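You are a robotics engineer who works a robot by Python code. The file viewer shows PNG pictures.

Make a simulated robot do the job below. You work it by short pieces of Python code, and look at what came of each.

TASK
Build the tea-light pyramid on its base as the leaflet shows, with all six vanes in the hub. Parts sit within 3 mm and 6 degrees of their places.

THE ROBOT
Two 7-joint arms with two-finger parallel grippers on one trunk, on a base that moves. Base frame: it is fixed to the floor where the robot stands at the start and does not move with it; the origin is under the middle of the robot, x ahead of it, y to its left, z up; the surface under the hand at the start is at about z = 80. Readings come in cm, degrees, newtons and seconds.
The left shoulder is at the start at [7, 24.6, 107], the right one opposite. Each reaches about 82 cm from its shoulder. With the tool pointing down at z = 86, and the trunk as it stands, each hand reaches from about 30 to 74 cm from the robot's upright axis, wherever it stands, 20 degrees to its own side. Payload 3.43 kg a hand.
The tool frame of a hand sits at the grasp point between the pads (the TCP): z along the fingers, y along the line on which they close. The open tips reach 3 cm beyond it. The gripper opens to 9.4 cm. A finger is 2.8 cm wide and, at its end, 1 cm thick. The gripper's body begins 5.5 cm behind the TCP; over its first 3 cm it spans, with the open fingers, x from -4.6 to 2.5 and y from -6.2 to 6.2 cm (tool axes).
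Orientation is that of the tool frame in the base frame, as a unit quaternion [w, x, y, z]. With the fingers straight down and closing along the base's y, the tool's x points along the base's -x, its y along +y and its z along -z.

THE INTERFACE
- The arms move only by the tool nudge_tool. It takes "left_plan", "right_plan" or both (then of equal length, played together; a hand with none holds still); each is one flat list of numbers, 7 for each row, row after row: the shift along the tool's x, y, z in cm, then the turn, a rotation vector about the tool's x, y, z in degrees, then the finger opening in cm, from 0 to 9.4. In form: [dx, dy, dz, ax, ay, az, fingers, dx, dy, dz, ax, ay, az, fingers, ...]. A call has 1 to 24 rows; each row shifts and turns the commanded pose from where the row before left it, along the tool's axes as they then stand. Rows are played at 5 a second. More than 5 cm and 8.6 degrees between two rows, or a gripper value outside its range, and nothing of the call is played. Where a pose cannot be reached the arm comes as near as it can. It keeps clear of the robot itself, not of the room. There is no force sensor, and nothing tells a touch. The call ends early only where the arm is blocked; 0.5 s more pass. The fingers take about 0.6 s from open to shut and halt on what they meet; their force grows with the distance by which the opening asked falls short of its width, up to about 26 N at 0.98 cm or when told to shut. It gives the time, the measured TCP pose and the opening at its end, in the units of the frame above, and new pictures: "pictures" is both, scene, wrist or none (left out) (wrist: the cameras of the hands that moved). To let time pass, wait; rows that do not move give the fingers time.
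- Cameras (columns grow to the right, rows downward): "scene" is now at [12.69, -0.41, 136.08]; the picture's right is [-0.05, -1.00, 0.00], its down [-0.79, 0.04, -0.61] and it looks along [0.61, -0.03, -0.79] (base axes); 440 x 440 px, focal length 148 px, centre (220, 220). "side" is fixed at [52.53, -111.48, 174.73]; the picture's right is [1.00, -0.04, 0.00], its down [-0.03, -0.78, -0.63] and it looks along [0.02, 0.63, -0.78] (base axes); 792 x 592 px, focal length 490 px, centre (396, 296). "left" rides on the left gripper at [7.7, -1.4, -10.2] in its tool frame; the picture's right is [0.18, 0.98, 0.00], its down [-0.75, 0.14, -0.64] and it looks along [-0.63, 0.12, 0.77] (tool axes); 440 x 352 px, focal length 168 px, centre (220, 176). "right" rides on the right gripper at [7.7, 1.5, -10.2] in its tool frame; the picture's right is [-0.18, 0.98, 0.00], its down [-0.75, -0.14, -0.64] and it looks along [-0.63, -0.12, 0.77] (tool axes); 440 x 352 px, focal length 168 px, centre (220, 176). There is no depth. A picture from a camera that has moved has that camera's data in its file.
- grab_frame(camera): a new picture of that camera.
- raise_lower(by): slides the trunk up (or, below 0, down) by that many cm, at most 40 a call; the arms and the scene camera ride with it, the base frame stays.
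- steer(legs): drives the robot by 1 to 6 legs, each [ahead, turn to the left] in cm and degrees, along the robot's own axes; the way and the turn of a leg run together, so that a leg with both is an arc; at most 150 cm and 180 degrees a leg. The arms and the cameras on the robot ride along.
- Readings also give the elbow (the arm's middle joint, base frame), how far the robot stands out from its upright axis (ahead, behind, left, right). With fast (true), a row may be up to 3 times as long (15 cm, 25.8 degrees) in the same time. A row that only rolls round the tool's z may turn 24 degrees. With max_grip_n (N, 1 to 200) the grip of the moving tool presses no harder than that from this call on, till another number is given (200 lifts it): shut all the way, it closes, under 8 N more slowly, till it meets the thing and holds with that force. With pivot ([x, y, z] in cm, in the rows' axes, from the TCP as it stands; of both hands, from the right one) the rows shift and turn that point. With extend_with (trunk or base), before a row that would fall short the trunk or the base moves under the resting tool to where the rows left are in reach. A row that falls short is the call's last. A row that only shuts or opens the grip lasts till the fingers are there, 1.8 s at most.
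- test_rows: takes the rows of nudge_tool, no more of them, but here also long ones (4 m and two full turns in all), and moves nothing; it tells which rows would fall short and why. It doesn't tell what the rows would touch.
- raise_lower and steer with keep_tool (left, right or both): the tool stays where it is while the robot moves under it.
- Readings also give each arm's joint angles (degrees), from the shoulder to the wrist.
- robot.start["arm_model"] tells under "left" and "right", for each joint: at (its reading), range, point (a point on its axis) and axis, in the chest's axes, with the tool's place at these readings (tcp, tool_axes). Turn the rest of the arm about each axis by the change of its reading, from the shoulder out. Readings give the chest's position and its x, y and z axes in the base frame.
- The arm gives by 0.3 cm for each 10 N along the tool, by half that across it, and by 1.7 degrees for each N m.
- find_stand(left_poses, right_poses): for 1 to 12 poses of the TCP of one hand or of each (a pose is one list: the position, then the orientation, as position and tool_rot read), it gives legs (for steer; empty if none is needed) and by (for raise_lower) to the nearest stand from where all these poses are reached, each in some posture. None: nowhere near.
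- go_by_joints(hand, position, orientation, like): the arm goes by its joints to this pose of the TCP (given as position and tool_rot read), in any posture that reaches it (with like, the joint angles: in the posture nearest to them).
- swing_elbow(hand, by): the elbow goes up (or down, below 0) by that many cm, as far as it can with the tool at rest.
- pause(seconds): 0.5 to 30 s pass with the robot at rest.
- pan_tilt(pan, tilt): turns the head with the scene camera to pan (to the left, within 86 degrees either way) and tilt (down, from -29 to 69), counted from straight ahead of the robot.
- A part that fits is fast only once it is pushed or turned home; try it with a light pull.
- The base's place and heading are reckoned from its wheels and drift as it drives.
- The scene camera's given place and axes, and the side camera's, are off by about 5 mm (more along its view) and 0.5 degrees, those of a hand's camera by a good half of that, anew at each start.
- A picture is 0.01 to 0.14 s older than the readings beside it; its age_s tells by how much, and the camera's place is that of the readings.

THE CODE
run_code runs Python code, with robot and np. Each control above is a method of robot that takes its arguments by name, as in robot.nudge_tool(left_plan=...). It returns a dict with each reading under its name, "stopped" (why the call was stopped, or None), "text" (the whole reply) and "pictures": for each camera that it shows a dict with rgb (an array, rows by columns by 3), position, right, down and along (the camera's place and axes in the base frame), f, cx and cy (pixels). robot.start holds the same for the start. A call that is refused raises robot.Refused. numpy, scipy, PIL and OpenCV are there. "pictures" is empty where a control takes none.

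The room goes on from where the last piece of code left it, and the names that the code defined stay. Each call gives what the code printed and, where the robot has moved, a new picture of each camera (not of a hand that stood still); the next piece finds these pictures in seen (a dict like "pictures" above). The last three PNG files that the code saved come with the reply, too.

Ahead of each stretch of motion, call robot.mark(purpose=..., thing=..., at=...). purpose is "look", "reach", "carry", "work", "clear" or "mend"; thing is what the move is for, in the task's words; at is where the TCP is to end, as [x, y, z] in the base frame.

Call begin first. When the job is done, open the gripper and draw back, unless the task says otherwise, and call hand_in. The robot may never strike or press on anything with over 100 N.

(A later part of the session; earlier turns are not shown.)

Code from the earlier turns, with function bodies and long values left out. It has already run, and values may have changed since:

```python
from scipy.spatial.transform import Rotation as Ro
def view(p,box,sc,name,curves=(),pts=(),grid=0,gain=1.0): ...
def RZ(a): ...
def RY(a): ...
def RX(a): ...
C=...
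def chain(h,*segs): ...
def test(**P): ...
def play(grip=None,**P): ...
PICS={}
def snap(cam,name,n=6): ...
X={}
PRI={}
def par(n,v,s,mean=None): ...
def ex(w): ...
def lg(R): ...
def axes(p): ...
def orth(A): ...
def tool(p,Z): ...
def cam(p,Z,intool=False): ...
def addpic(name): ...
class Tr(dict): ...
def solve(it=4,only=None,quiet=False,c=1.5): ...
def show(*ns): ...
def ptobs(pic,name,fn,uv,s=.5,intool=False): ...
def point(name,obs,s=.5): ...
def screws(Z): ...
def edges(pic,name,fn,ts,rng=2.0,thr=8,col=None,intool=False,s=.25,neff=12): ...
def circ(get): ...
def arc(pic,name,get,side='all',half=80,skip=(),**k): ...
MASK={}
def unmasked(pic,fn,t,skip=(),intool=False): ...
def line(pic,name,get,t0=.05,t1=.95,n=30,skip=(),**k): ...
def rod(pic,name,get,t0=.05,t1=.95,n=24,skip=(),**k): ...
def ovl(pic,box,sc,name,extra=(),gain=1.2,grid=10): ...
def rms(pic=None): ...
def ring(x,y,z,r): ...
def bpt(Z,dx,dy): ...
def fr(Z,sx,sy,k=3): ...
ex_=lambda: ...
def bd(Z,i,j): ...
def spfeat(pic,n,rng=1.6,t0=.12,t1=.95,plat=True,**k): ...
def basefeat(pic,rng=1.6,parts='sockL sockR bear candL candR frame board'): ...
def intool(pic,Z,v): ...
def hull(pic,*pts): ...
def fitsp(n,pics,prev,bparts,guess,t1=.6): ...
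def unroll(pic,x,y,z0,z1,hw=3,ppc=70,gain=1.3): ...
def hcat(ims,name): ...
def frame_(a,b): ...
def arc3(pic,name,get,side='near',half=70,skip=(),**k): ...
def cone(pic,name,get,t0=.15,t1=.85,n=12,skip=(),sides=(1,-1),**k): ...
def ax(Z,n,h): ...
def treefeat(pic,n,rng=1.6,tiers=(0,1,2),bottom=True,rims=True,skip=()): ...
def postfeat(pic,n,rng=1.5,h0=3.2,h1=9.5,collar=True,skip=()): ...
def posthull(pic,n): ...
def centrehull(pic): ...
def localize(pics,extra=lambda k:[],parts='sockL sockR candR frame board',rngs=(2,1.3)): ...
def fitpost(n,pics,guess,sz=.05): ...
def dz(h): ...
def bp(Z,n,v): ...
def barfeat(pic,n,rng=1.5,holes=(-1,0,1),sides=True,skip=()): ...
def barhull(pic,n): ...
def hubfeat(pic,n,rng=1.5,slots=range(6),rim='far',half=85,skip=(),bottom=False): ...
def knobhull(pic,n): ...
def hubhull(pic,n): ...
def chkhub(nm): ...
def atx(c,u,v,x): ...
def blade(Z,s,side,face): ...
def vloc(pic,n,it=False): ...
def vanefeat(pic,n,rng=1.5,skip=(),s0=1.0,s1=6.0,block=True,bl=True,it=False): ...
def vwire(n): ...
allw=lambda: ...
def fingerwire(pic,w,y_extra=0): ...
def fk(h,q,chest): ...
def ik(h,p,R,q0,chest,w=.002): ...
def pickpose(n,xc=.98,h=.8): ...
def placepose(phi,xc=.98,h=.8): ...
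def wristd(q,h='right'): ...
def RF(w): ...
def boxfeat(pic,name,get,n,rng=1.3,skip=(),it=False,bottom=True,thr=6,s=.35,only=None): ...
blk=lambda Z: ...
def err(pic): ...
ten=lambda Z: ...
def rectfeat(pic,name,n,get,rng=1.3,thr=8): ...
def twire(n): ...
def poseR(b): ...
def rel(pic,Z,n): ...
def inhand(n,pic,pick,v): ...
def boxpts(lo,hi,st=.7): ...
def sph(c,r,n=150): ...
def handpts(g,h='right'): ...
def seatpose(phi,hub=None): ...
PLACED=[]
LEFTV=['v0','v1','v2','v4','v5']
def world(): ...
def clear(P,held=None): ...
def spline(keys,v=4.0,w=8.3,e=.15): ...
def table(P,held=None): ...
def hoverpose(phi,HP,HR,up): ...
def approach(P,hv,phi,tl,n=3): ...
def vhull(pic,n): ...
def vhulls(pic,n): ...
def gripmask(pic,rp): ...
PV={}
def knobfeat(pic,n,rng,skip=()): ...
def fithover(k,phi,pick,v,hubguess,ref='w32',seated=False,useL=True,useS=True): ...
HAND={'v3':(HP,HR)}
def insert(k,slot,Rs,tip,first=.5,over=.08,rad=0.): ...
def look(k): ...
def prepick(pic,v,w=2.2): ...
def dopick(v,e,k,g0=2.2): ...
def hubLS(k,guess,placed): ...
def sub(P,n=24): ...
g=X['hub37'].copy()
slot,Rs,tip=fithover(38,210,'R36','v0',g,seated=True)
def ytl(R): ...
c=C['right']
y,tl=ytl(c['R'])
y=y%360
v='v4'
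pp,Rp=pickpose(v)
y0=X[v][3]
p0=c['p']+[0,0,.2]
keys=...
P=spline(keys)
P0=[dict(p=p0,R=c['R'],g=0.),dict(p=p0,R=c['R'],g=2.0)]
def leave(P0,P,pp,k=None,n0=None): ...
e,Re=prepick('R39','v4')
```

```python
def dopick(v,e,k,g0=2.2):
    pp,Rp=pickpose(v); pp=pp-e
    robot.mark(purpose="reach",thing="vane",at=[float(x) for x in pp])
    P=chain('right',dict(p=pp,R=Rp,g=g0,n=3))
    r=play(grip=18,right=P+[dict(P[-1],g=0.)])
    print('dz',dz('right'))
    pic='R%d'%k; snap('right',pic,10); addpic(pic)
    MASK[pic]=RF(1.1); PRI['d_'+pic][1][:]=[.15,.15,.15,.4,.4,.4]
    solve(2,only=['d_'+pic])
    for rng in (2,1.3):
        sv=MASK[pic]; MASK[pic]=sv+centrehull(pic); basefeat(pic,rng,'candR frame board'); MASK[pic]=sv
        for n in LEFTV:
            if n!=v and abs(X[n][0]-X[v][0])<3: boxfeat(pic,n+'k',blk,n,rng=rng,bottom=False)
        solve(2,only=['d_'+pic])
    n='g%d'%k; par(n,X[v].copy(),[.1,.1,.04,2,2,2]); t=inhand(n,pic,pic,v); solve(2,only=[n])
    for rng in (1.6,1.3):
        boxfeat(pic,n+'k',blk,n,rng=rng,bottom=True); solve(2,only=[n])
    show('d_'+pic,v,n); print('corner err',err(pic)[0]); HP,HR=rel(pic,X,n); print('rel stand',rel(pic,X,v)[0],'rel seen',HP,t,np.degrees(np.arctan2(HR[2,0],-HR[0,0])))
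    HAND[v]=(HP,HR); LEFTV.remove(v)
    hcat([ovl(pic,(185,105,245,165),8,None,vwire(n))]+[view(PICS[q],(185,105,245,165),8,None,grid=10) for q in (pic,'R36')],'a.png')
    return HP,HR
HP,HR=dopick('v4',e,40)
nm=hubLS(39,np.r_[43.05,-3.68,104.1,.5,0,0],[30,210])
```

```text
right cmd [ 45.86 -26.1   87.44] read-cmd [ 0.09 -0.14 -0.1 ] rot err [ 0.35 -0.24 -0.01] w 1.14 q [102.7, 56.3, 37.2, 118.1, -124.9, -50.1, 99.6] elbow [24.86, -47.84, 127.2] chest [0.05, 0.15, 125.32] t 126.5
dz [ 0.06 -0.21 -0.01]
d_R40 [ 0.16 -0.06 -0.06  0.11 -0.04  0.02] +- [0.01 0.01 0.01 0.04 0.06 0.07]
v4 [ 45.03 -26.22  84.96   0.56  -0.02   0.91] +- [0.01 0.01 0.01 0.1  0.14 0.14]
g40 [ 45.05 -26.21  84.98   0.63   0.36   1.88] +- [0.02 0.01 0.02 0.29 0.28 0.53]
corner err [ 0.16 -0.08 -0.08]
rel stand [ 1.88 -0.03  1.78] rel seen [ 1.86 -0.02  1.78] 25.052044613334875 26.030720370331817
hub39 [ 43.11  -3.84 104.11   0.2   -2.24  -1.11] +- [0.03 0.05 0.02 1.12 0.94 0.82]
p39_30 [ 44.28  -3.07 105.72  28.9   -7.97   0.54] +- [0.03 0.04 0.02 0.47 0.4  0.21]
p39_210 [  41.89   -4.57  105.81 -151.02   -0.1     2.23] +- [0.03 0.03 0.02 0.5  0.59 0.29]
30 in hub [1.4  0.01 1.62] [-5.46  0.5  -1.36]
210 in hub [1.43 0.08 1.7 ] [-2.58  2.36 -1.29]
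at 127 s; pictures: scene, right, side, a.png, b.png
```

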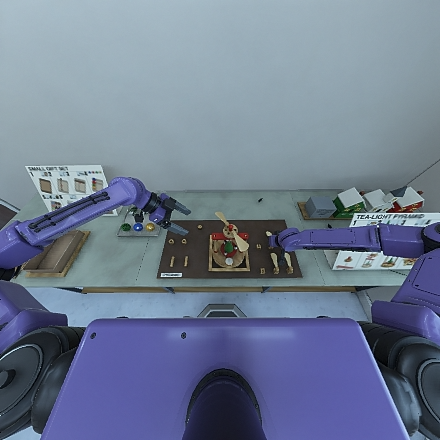

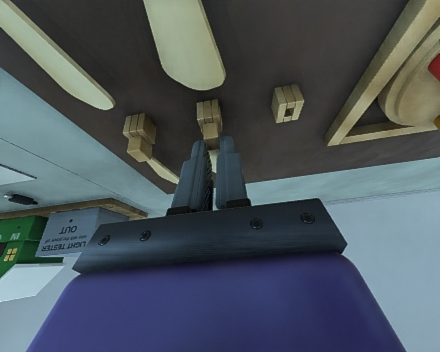

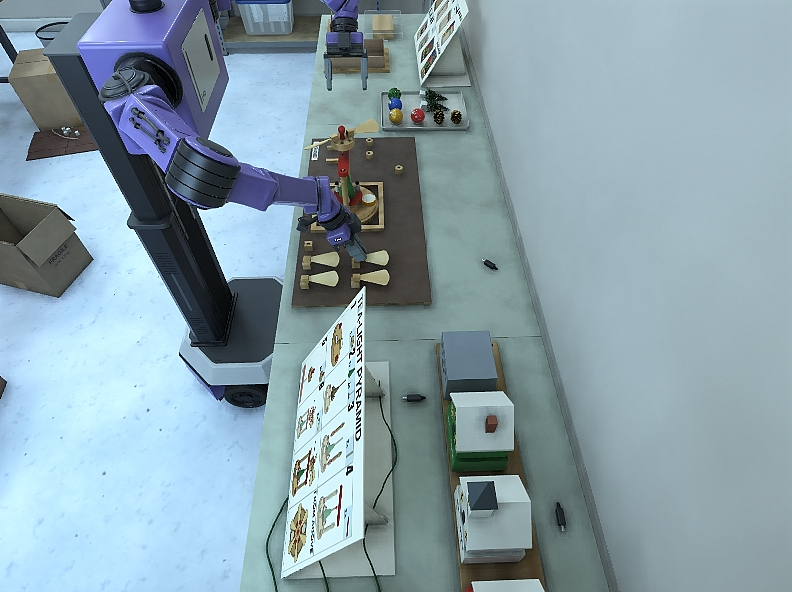

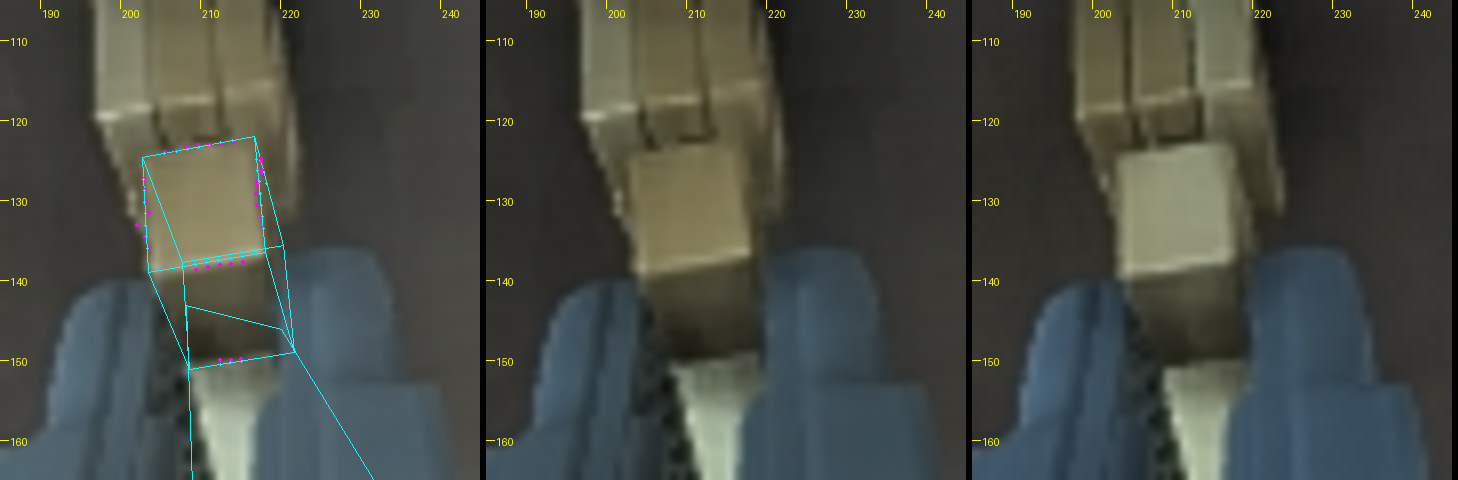

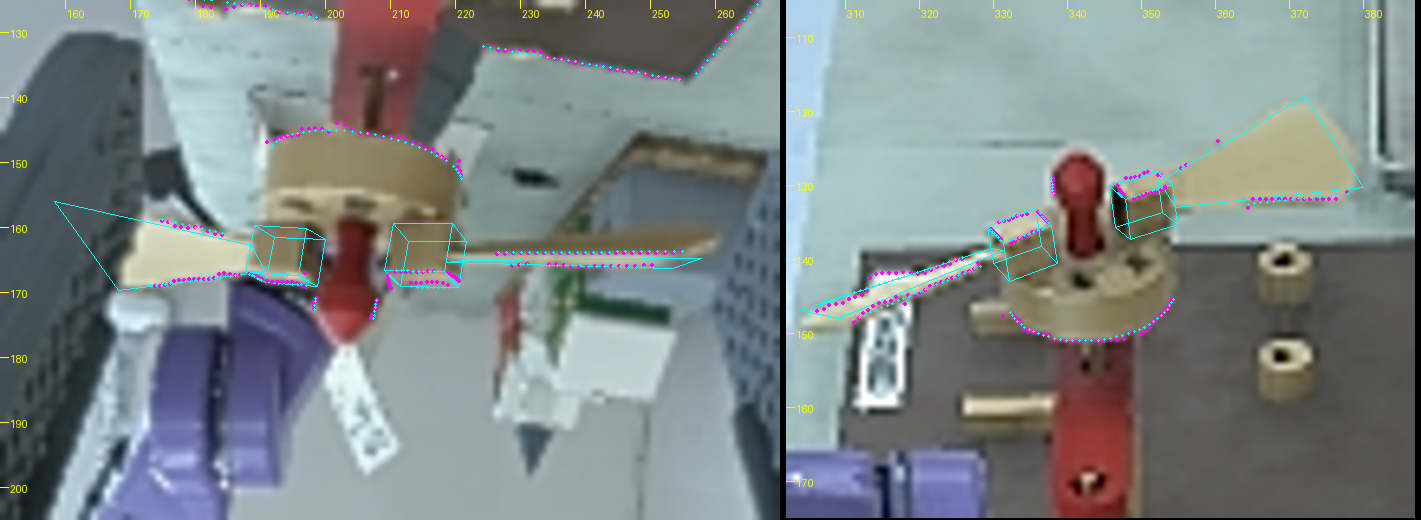

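```python
def nominal(yaw=0.):
    for phi in PLACED:
        p,R=seatpose(phi+yaw); R=R@RY(1.5); n='n%d'%phi
        par(n,[*(p+[0,0,.13]),*Ro.from_matrix(R).as_euler('ZXY',degrees=True)],[1,1,1,5,5,5]); PV[phi]=n
nominal(.3)
c=C['right']; p0=c['p']; phi=-29.7; y,tl0=ytl(c['R'])
hv,tl=hoverpose(phi,HP,HR,1.45+.7); print(hv,tl)
top=hv+RZ(phi)@[.5,0,2.0]
keys=[[*p0,y,tl0,0],[*(p0+[0,0,2.6]),y,tl0,0],[46.2,-23,100,-8,24.5,0],[46,-16,110.5,-20,25.5,0],[*(top+[.2,-3.2,1.1]),-27.5,tl,0],[*top,phi,tl,0]]
P=approach(spline(keys),hv,phi,tl); table(P,(HP,HR)); print(len(P))
test(right=sub(P+[dict(P[-1],p=hv-[0,0,2.4])]))
```

```text
[ 44.9   -4.75 110.17] 26.030720370331817
[[ 45.9 -26.1  88.5   0.6  36.8   3.4   1.4]
 [ 45.9 -26.   91.8   0.1  35.2   4.7   2.8]
 [ 46.  -25.   95.4  -2.8  33.8   6.9   5. ]
 [ 46.2 -23.6  98.7  -6.6  32.8   6.6   7.7]
 [ 46.2 -22.1 102.  -10.   32.2   5.3   9.6]
 [ 46.2 -20.4 105.3 -13.2  32.1   5.    8.1]
 [ 46.1 -18.4 108.3 -16.6  32.5   5.6   7. ]
 [ 46.  -15.7 110.7 -20.3  33.5   7.2   6.5]
 [ 45.8 -12.5 112.3 -23.8  35.1   7.1   6.4]
 [ 45.6  -9.  113.2 -26.9  37.    5.2   4.4]
 [ 45.4  -6.  112.7 -29.1  38.8   3.4   1.8]
 [ 45.3  -5.  112.2 -29.7  39.3   2.8   1.1]
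 [ 45.2  -4.9 111.5 -29.7  39.2   2.2   1. ]
 [ 45.   -4.8 110.8 -29.7  39.1   1.7   0.6]
 [ 44.9  -4.7 110.2 -29.7  39.    1.3   0.4]]
15
every row is in reach
at 127 s; pictures: scene, side
```

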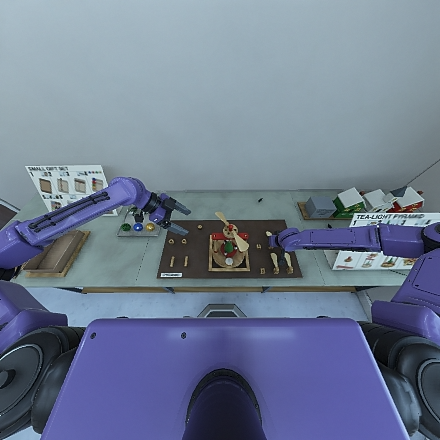

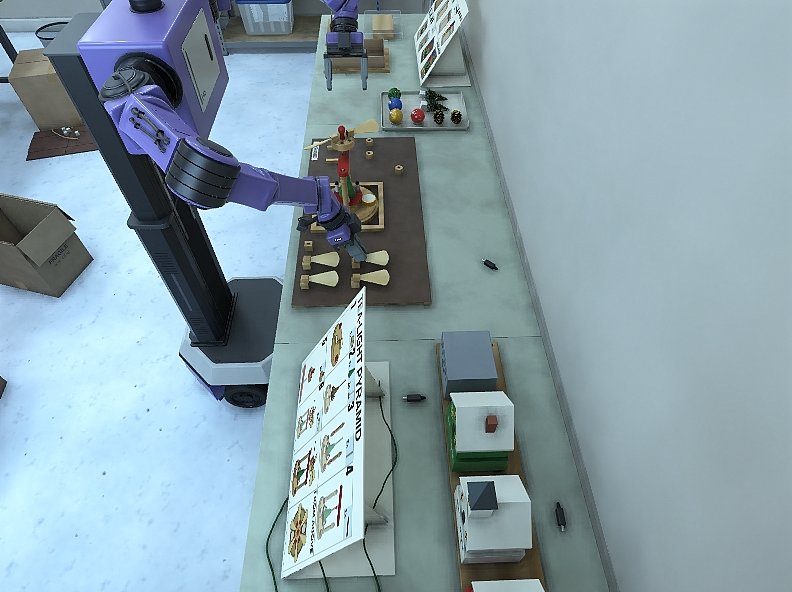

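```python
keys=[[*p0,y,tl0,0],[*(p0+[0,0,2.8]),y,tl0,0],[46.2,-24.3,101,-7,24.5,0],[46,-17,111,-19,25.5,0],[*(top+[.2,-3.2,1.1]),-27.5,tl,0],[*top,phi,tl,0]]
P=approach(spline(keys,v=3.6),hv,phi,tl); print(clear(P,(HP,HR)).round(1).T)
robot.mark(purpose="carry",thing="vane",at=[float(x) for x in hv-[0,0,2.1]])
r=play(right=P)
look(41)
g=np.r_[43.05,-3.66,104.1,.3,0,0]
slot,Rs,tip=fithover(41,330,'R40','v4',g)
```

```text
[[ 3.3  4.4  6.   7.9  7.9  7.2  6.9  7.1  7.9  8.3  6.6  4.7  3.3  2.8  2.2  1.7  1.3]
 [ 1.3  2.6  4.   6.7  9.5 10.8  9.6  8.4  7.7  7.3  5.6  3.5  1.6  1.1  1.   0.6  0.4]]
right cmd [ 44.9   -4.75 110.17] read-cmd [ 0.03 -0.23  0.11] rot err [ 0.11 -0.17  0.24] w 1.13 q [131.8, 13.9, 56.7, 114.9, -59.4, -82.1, 143.8] elbow [29.49, -29.58, 143.35] chest [-0.09, -0.01, 125.53] t 130.3
hub41 [ 43.07  -3.69 104.08   1.05   0.8    0.25] +- [0.02 0.04 0.02 0.32 0.24 0.28]
w41 [ 44.23  -4.44 107.87 -29.67   0.03   0.29] +- [0.03 0.04 0.03 0.31 0.31 0.47]
d_R41 [ 0.08 -0.08  0.1  -0.14 -0.01  0.19] +- [0.02 0.04 0.03 0.13 0.11 0.12]
tenon tip - slot (radial, tangential, up): [ 0.04 -0.09  1.01]  turn of vane against slot (roll,pitch,yaw): [-0.53 -0.33 -0.72]
at 130 s; pictures: scene, right, side, a.png, b.png
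```

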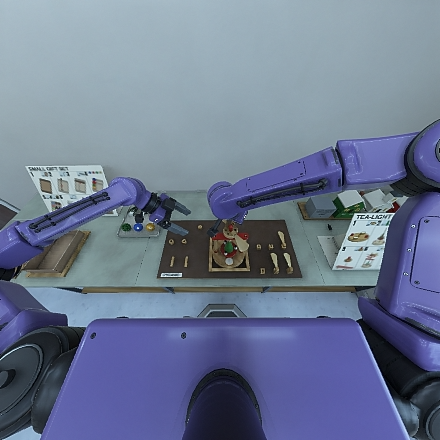

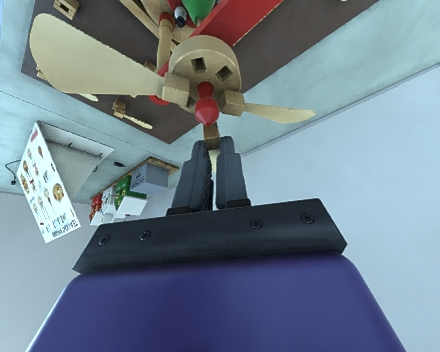

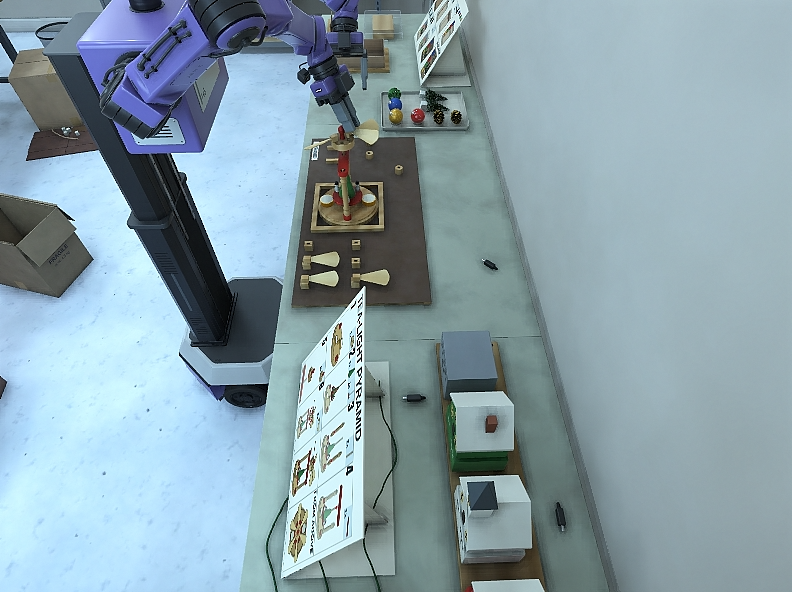

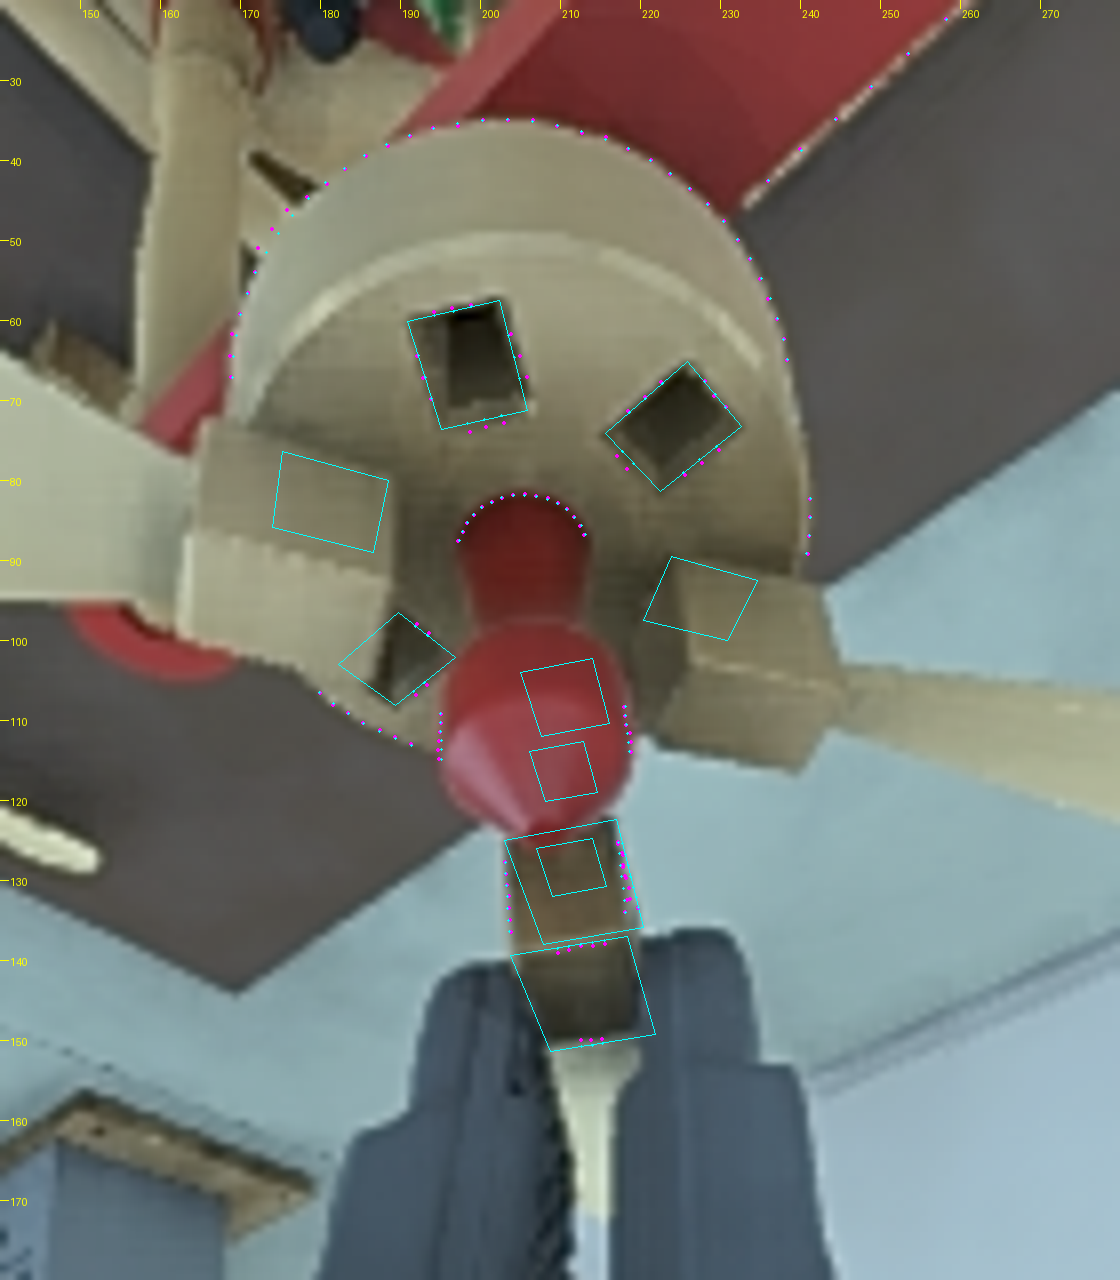

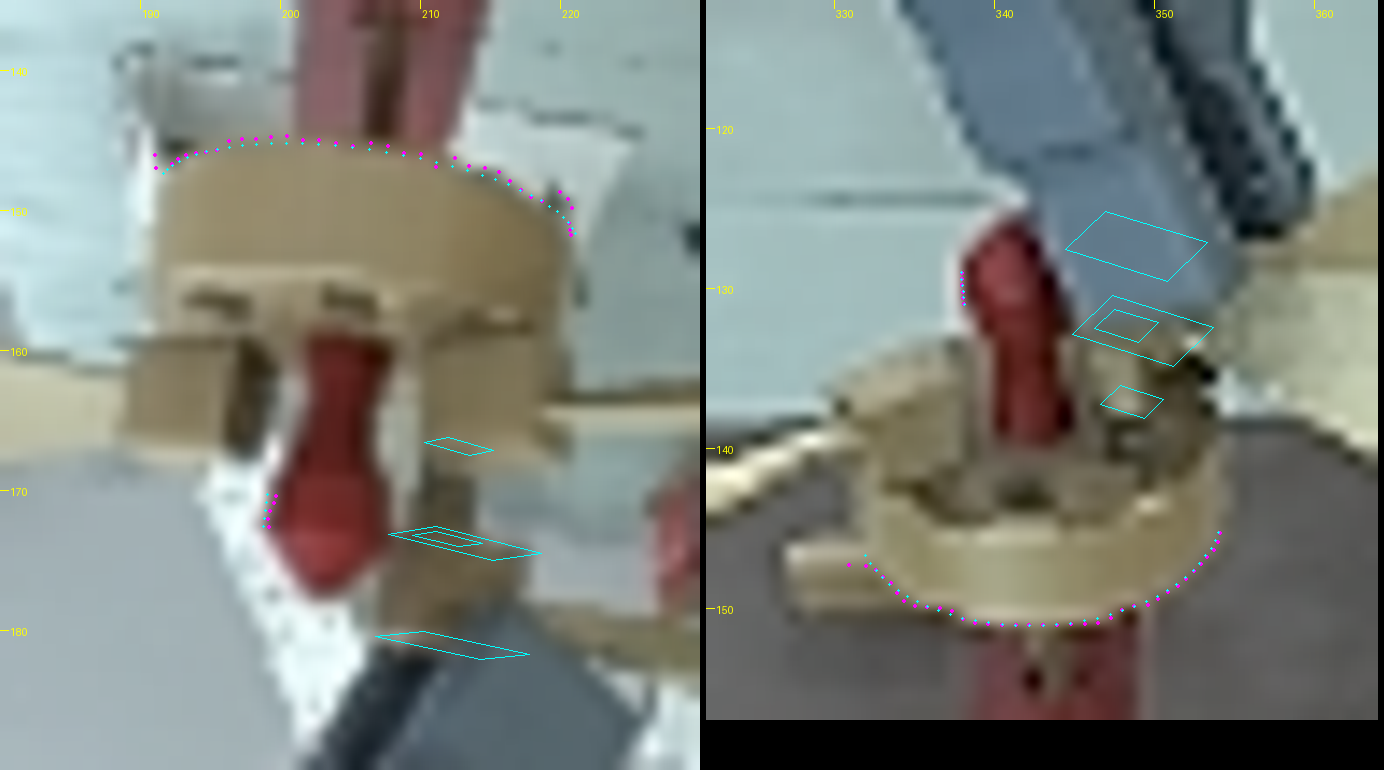

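```python
full=insert(41,slot,Rs,tip,first=.5,over=.04,rad=.03)
look(42)
g=X['hub41'].copy(); g[4:]=[1,1]
slot,Rs,tip=fithover(42,330,'R40','v4',g,seated=True)
```

```text
right cmd [ 44.93  -4.68 108.66] read-cmd [ 0.07 -0.18  0.16] rot err [ 0.24 -0.15  0.09] w 1.13 q [130.4, 13.3, 55.6, 115.1, -62.3, -79.9, 144.2] elbow [29.98, -28.84, 142.52] chest [-0.08, -0.04, 125.53] t 131.9
after entry [-0.01 -0.18  0.16]
right cmd [ 44.93  -4.67 107.79] read-cmd [-0.09  0.01  0.19] rot err [ 0.32 -0.17  0.22] w 1.13 q [129.0, 13.1, 55.4, 115.1, -63.8, -79.8, 145.2] elbow [30.5, -29.08, 142.37] chest [-0.03, 0.1, 125.54] t 133.1
seated [-0.12 -0.06  0.19]
hub42 [ 43.    -3.63 104.08   1.46   1.77   2.44] +- [0.02 0.02 0.02 0.33 0.26 0.3 ]
w42 [ 44.18  -4.27 105.56 -28.83   0.63   0.14] +- [0.03 0.02 0.03 0.32 0.32 0.51]
d_R42 [ 0.03 -0.    0.2  -0.01 -0.09  0.16] +- [0.02 0.02 0.03 0.12 0.12 0.11]
tenon tip - slot (radial, tangential, up): [ 0.08  0.02 -1.21]  turn of vane against slot (roll,pitch,yaw): [ 0.32 -2.86 -0.31]
at 133 s; pictures: scene, right, side, a.png, b.png
```

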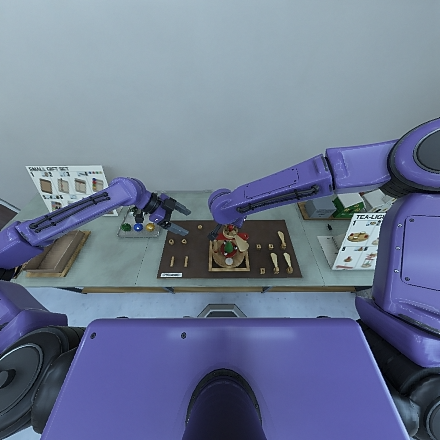

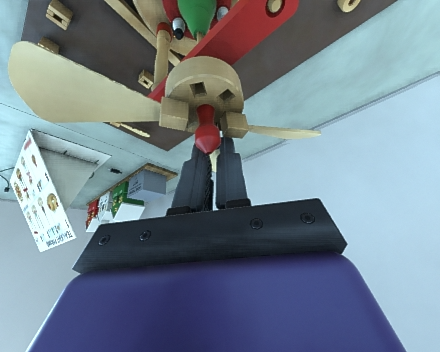

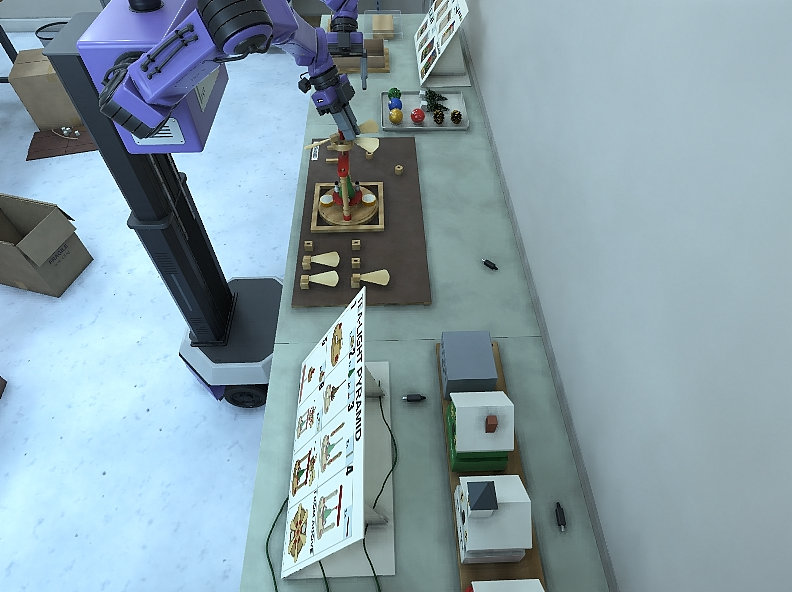

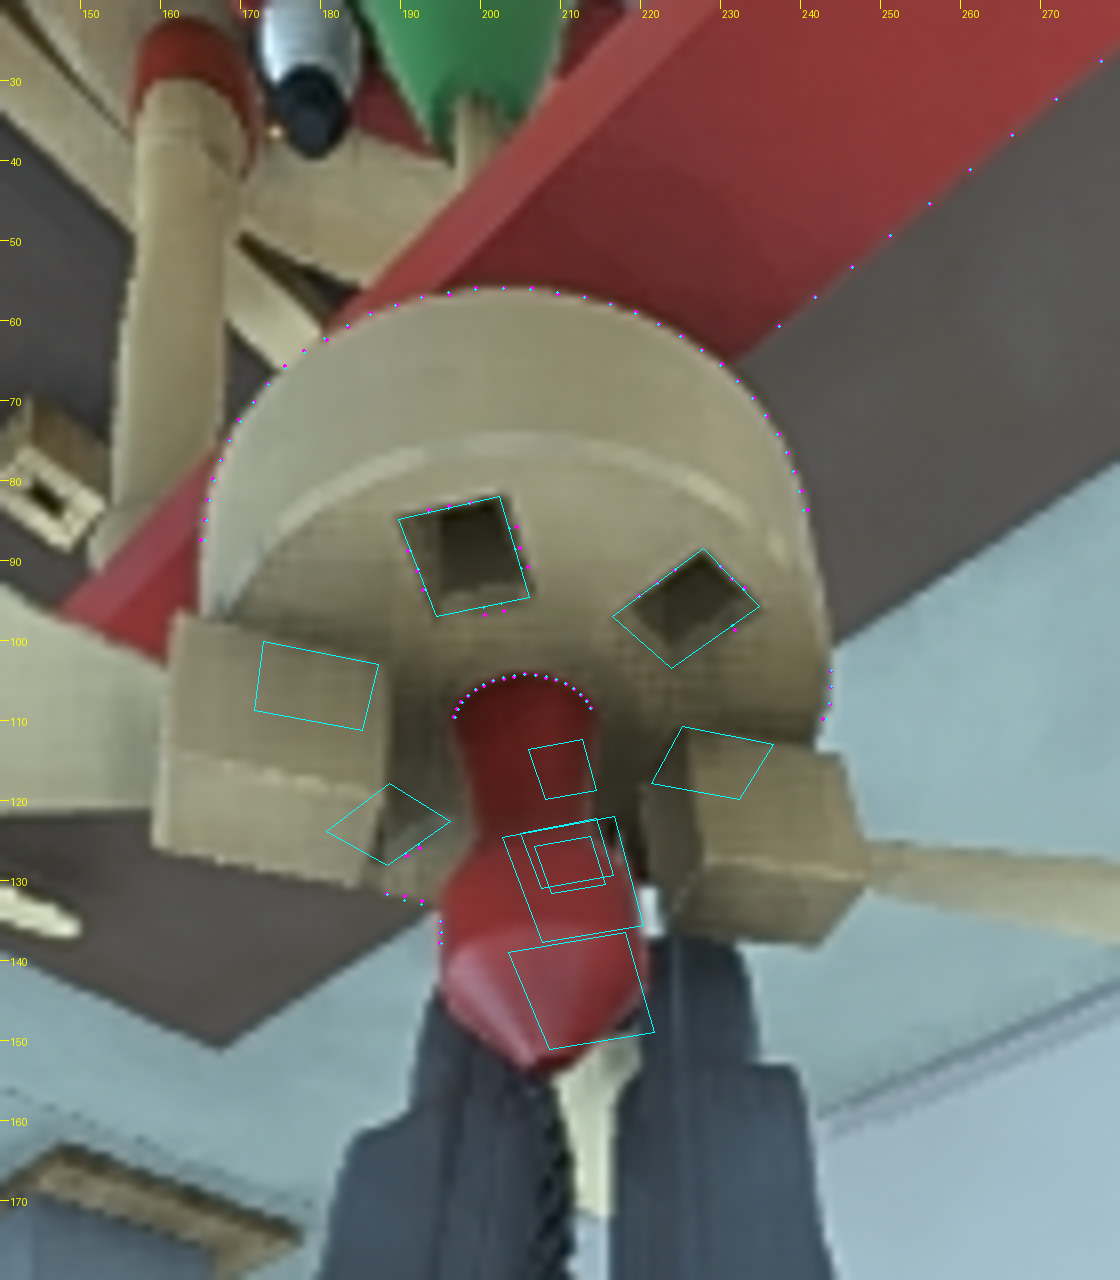

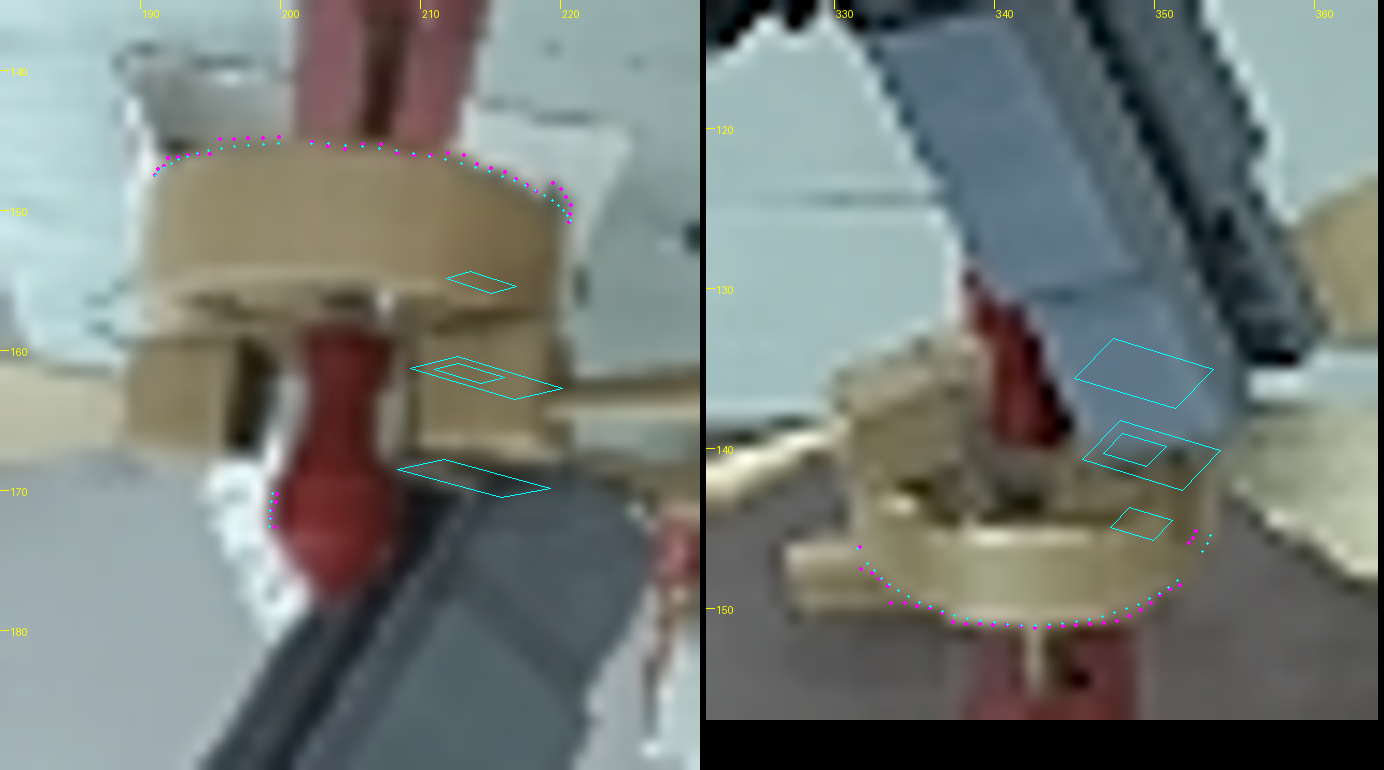

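```python
PLACED.append(330); nominal(1.2)
c=C['right']; y,tl=ytl(c['R']); print(y,tl)
v='v1'; pp,Rp=pickpose(v); y0=X[v][3]
p0=c['p']+[0,0,.08]
keys=[[*p0,y,tl,1.65],[*(p0+RZ(-30)@[.3,0,2.6]),y,tl,1.65],[45.6,-8,112.3,-26,tl,1.8],[45,-18,110.5,-14,25,2.2],[41.5,-25,99.5,-3,24,2.2],[*(pp+[2.9,0,5.0]),y0,24,2.2],[*(pp+[.5,0,2.7]),y0,24,2.2]]
P=spline(keys); table(P); print(len(P))
P0=[dict(p=p0,R=c['R'],g=0.),dict(p=p0,R=c['R'],g=1.65)]
test(right=P0+P+[dict(P[-1],p=pp),dict(P[-1],p=pp+[0,0,2.1]),dict(P[-1],p=pp+[2,0,4])])
```

```text
-29.049941244778093 25.83710234436931
[[ 45.   -4.7 108.8 -29.   39.    0.1  99. ]
 [ 45.3  -5.4 111.3 -28.6  38.9   1.1  99. ]
 [ 45.6  -8.6 112.3 -25.3  36.9   2.9  99. ]
 [ 45.5 -12.  112.  -21.6  34.8   4.3  99. ]
 [ 45.3 -15.3 111.3 -17.6  32.9   5.7  99. ]
 [ 44.9 -18.4 110.3 -13.5  31.3   7.3  99. ]
 [ 44.3 -20.8 108.1  -9.9  30.    8.4  99. ]
 [ 43.5 -22.7 105.1  -7.   29.    8.4  99. ]
 [ 42.5 -24.2 101.9  -4.5  28.4   8.2  99. ]
 [ 41.1 -25.2  98.7  -2.5  28.    8.6  99. ]
 [ 39.  -25.9  95.6  -0.9  27.4   7.4  99. ]
 [ 36.6 -26.2  92.6  -0.1  26.8   4.7  99. ]
 [ 34.7 -26.2  90.7  -0.1  26.5   2.5  99. ]
 [ 34.  -26.2  90.1  -0.1  26.4   1.9  99. ]]
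14
every row is in reach
at 133 s; pictures: scene, side
```

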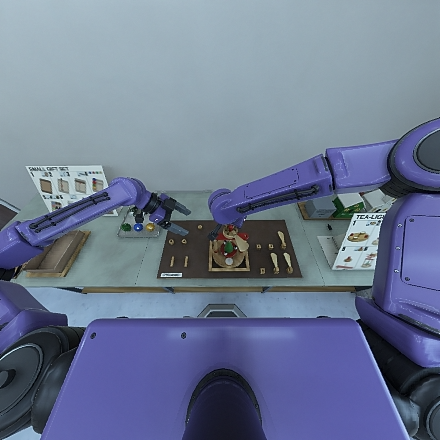

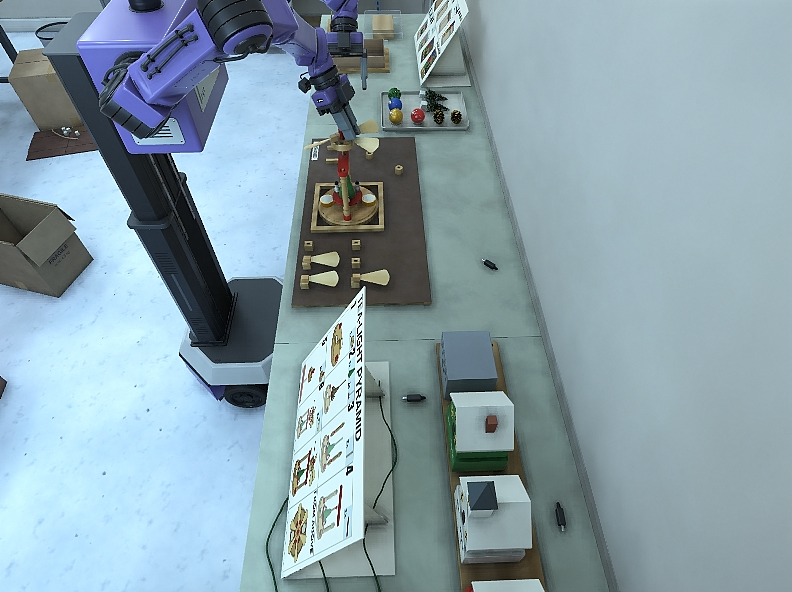

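```python
def exitrows(phi,relieve=.08,g=1.65):
    c=C['right']; p0=c['p']+[0,0,relieve]
    return [dict(p=p0,R=c['R'],g=0.),dict(p=p0,R=c['R'],g=g),dict(p=p0+RZ(phi)@[.15,0,.7],R=c['R'],g=g),dict(p=p0+RZ(phi)@[.3,0,1.7],R=c['R'],g=g)]
P0=exitrows(-30); p1=P0[-1]['p']
keys=[[*p1,y,tl,1.65],[*(p1+RZ(-30)@[.15,0,1.4]),y,tl,1.65],[45.6,-8,112.5,-26,tl,1.8],[45,-18,110.5,-14,25,2.2],[41.5,-25,99.5,-3,24,2.2],[*(pp+[2.9,0,5.0]),y0,24,2.2],[*(pp+[.5,0,2.7]),y0,24,2.2]]
P=spline(keys)
for i,q in enumerate(P): q['g']=1.65 if i<3 else 2.2
print(clear(P0+P).round(1).T[0])
r=leave(P0,P,pp,n0=2)
look(43)
e,Re=prepick('R43','v1')
ovl('R43',(110,50,290,190),6,'a.png',vwire('v1'))
hcat([view(PICS['L43'],(150,115,270,205),6,None,grid=10),view(PICS['S43'],(295,105,395,180),7.2,None,grid=10)],'b.png')
```

```text
[0.1 0.1 0.1 0.2 1.1 2.4 3.6 5.  6.2 7.6 8.4 8.3 8.2 8.6 7.2 4.6 2.5 1.9]
right cmd [ 45.53  -6.42 112.16] read-cmd [ 0.11 -0.05 -0.1 ] rot err [-0.07 -0.19  0.32] w 1.61 q [133.6, 18.6, 56.9, 116.3, -59.0, -83.1, 139.0] elbow [28.42, -31.17, 143.81] chest [0.19, 0.03, 125.35] t 135.1
right cmd [ 33.99 -26.21  90.09] read-cmd [-0.06 -0.06 -0.04] rot err [0.11 0.23 0.11] w 2.23 q [110.1, 76.6, 25.7, 141.9, -135.4, -65.5, 105.0] elbow [15.48, -52.81, 125.46] chest [-0.05, -0.02, 125.32] t 138.1
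d_R43 [ 0.07 -0.09  0.03 -0.18  0.18 -0.06] +- [0.01 0.01 0.01 0.04 0.04 0.04]
v1 [ 32.49 -26.21  84.97  -0.06   0.48   2.06] +- [0.01 0.01 0.01 0.1  0.09 0.15]
corner error [ 0.06 -0.13  0.01] [0.05 0.08 0.06]
at 138 s; pictures: scene, right, side, a.png, b.png
```

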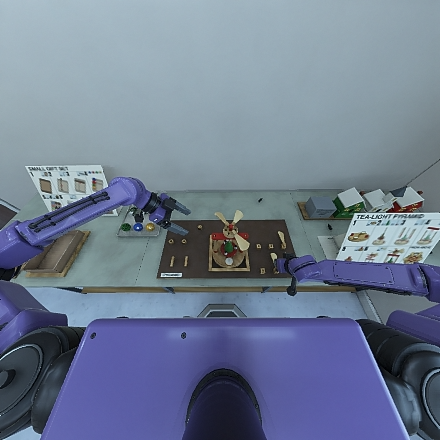

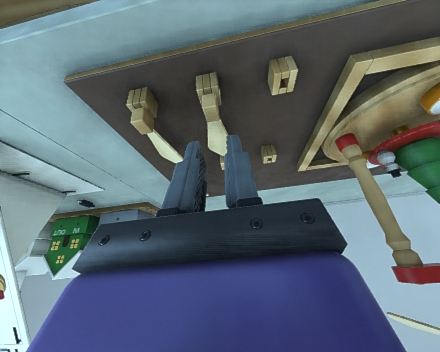

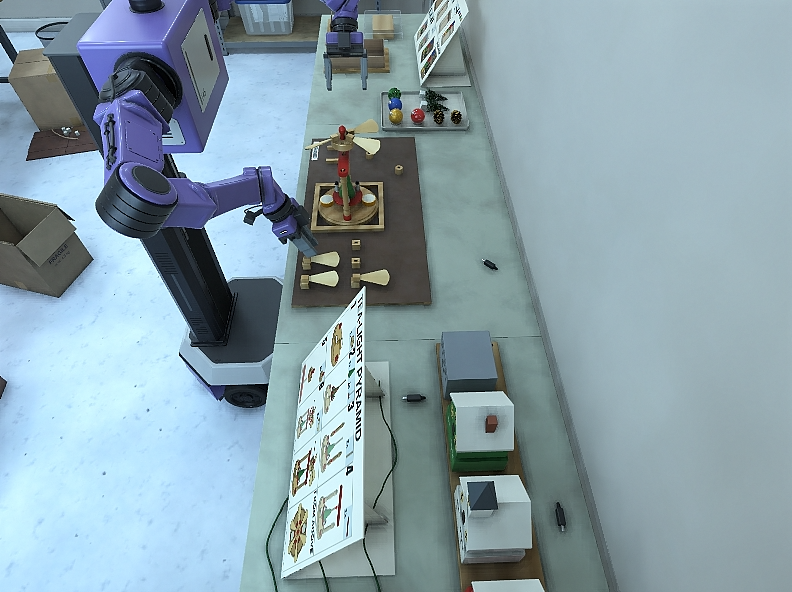

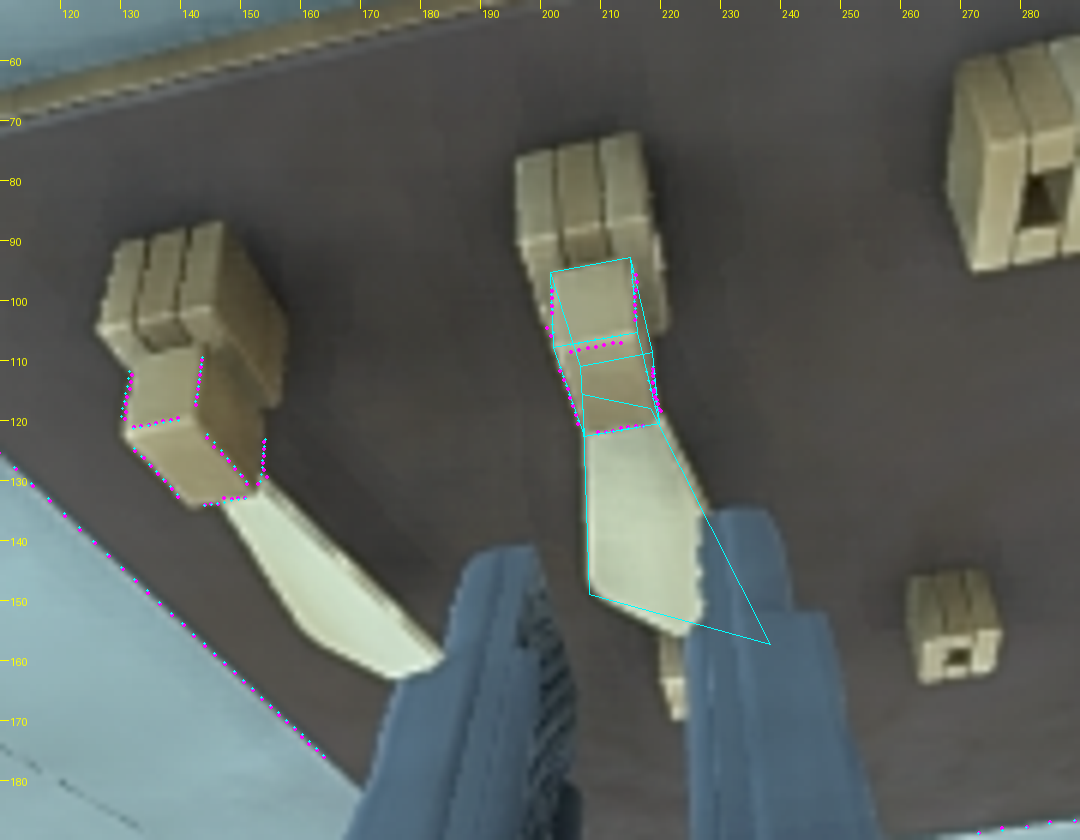

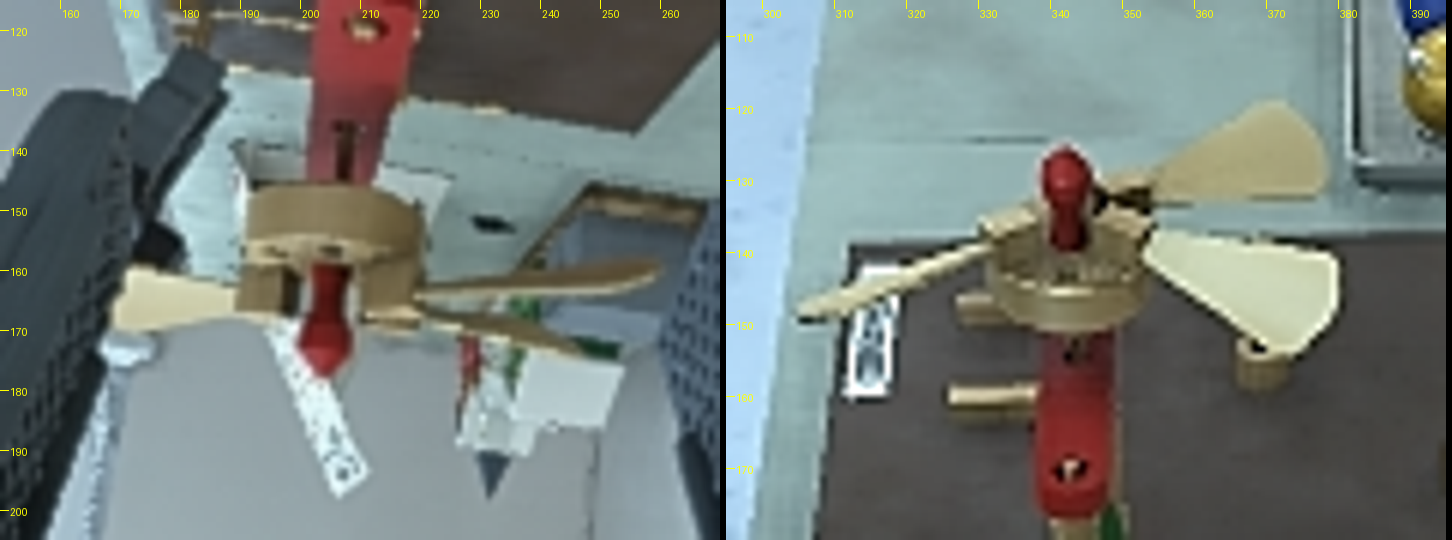

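```python
HP,HR=dopick('v1',e+[.03,0,0],44)
c=C['right']; p0=c['p']; phi=151; y,tl0=ytl(c['R'])
hv,tl=hoverpose(phi,HP,HR,1.45+.7); print(hv,tl)
top=hv+RZ(phi)@[.5,0,2.0]
keys=[[*p0,y,tl0,0],[*(p0+[0.05,0,2.1]),y,tl0,0],[38,-26.2,93.5,3,24,0],[42.5,-25,103,25,24,0],[43.5,-20,113,72,24,0],[42,-11,115,118,25,0],[*(top+[0,-1.3,1.8]),145,tl,0],[*top,phi,tl,0]]
P=approach(spline(keys),hv,phi,tl); table(P,(HP,HR)); print(len(P))
test(right=sub(P+[dict(P[-1],p=hv-[0,0,2.4])]))
```

```text
right cmd [ 33.39 -26.08  87.37] read-cmd [ 0.1  -0.17 -0.06] rot err [-0.   -0.01  0.06] w 1.13 q [103.0, 71.2, 26.9, 138.7, -142.5, -63.4, 112.3] elbow [17.77, -51.6, 125.22] chest [-0.03, -0.02, 125.32] t 140.3
dz [ 0.09 -0.14 -0.01]
d_R44 [ 0.12 -0.02 -0.05 -0.21  0.12 -0.09] +- [0.01 0.02 0.01 0.04 0.05 0.06]
v1 [ 32.49 -26.21  84.97  -0.06   0.48   2.06] +- [0.01 0.01 0.01 0.1  0.09 0.15]
g44 [ 32.5  -26.18  84.98  -0.02  -0.04   3.01] +- [0.02 0.01 0.02 0.29 0.29 0.5 ]
corner err [ 0.12 -0.05 -0.06]
rel stand [ 1.87 -0.07  1.73] rel seen [ 1.87 -0.04  1.72] 26.037065921951484 26.98781590547716
[ 41.04  -2.63 110.14] 26.98781590547716
[[ 33.4 -26.1  87.8  -0.1  27.6   3.    1.1]
 [ 33.4 -26.1  89.2  -0.1  26.6   3.9   2. ]
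 [ 34.6 -26.1  91.1   0.5  26.2   4.8   2.7]
 [ 37.2 -26.2  92.8   2.2  27.3   5.6   4. ]
 [ 39.3 -26.1  95.4   5.8  27.7   6.9   6.2]
 [ 40.7 -25.9  98.   11.   28.1   9.    7.9]
 [ 41.7 -25.5 100.3  17.   28.6  10.3  10. ]
 [ 42.4 -25.1 102.5  23.4  29.1  10.5   9.5]
 [ 42.7 -24.6 104.5  30.1  29.5  10.4   8.6]
 [ 43.  -24.  106.5  37.   30.1  10.4   7.6]
 [ 43.2 -23.4 108.3  43.9  30.9  10.5   7. ]
 [ 43.3 -22.6 109.9  51.   31.7  10.9   6.9]
 [ 43.4 -21.8 111.3  58.3  32.7  11.3   6.4]
 [ 43.5 -20.8 112.4  65.8  33.7  11.6   6. ]
 [ 43.5 -19.8 113.1  73.4  34.7  11.    5.9]
 [ 43.4 -18.6 113.6  80.9  35.7  10.4   5.9]
 [ 43.2 -17.3 114.1  88.4  36.5   9.7   5.4]
 [ 43.  -15.9 114.4  95.8  37.3   9.    4.6]
 [ 42.6 -14.3 114.7 103.1  38.1   8.4   3.4]
 [ 42.3 -12.7 114.9 110.4  38.9   7.8   3.1]
 [ 42.  -11.1 115.  117.6  39.8   6.7   3.5]
 [ 41.6  -9.3 114.9 124.7  40.8   5.7   4.2]
 [ 41.2  -7.4 114.8 131.5  41.7   4.4   3.9]
 [ 40.8  -5.4 114.4 138.3  42.8   3.5   2.6]
 [ 40.6  -3.9 114.  144.1  43.9   3.3   1.8]
 [ 40.6  -3.  113.2 148.1  44.6   3.2   1.3]
 [ 40.6  -2.5 112.4 150.3  44.9   2.9   1.1]
 [ 40.6  -2.4 112.1 151.   45.1   2.8   1.1]
 [ 40.7  -2.5 111.5 151.   45.1   2.2   1. ]
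 [ 40.9  -2.6 110.8 151.   45.2   1.8   0.6]
 [ 41.   -2.6 110.1 151.   45.3   1.3   0.4]]
31
every row is in reach
at 140 s; pictures: scene, right, side, a.png
```

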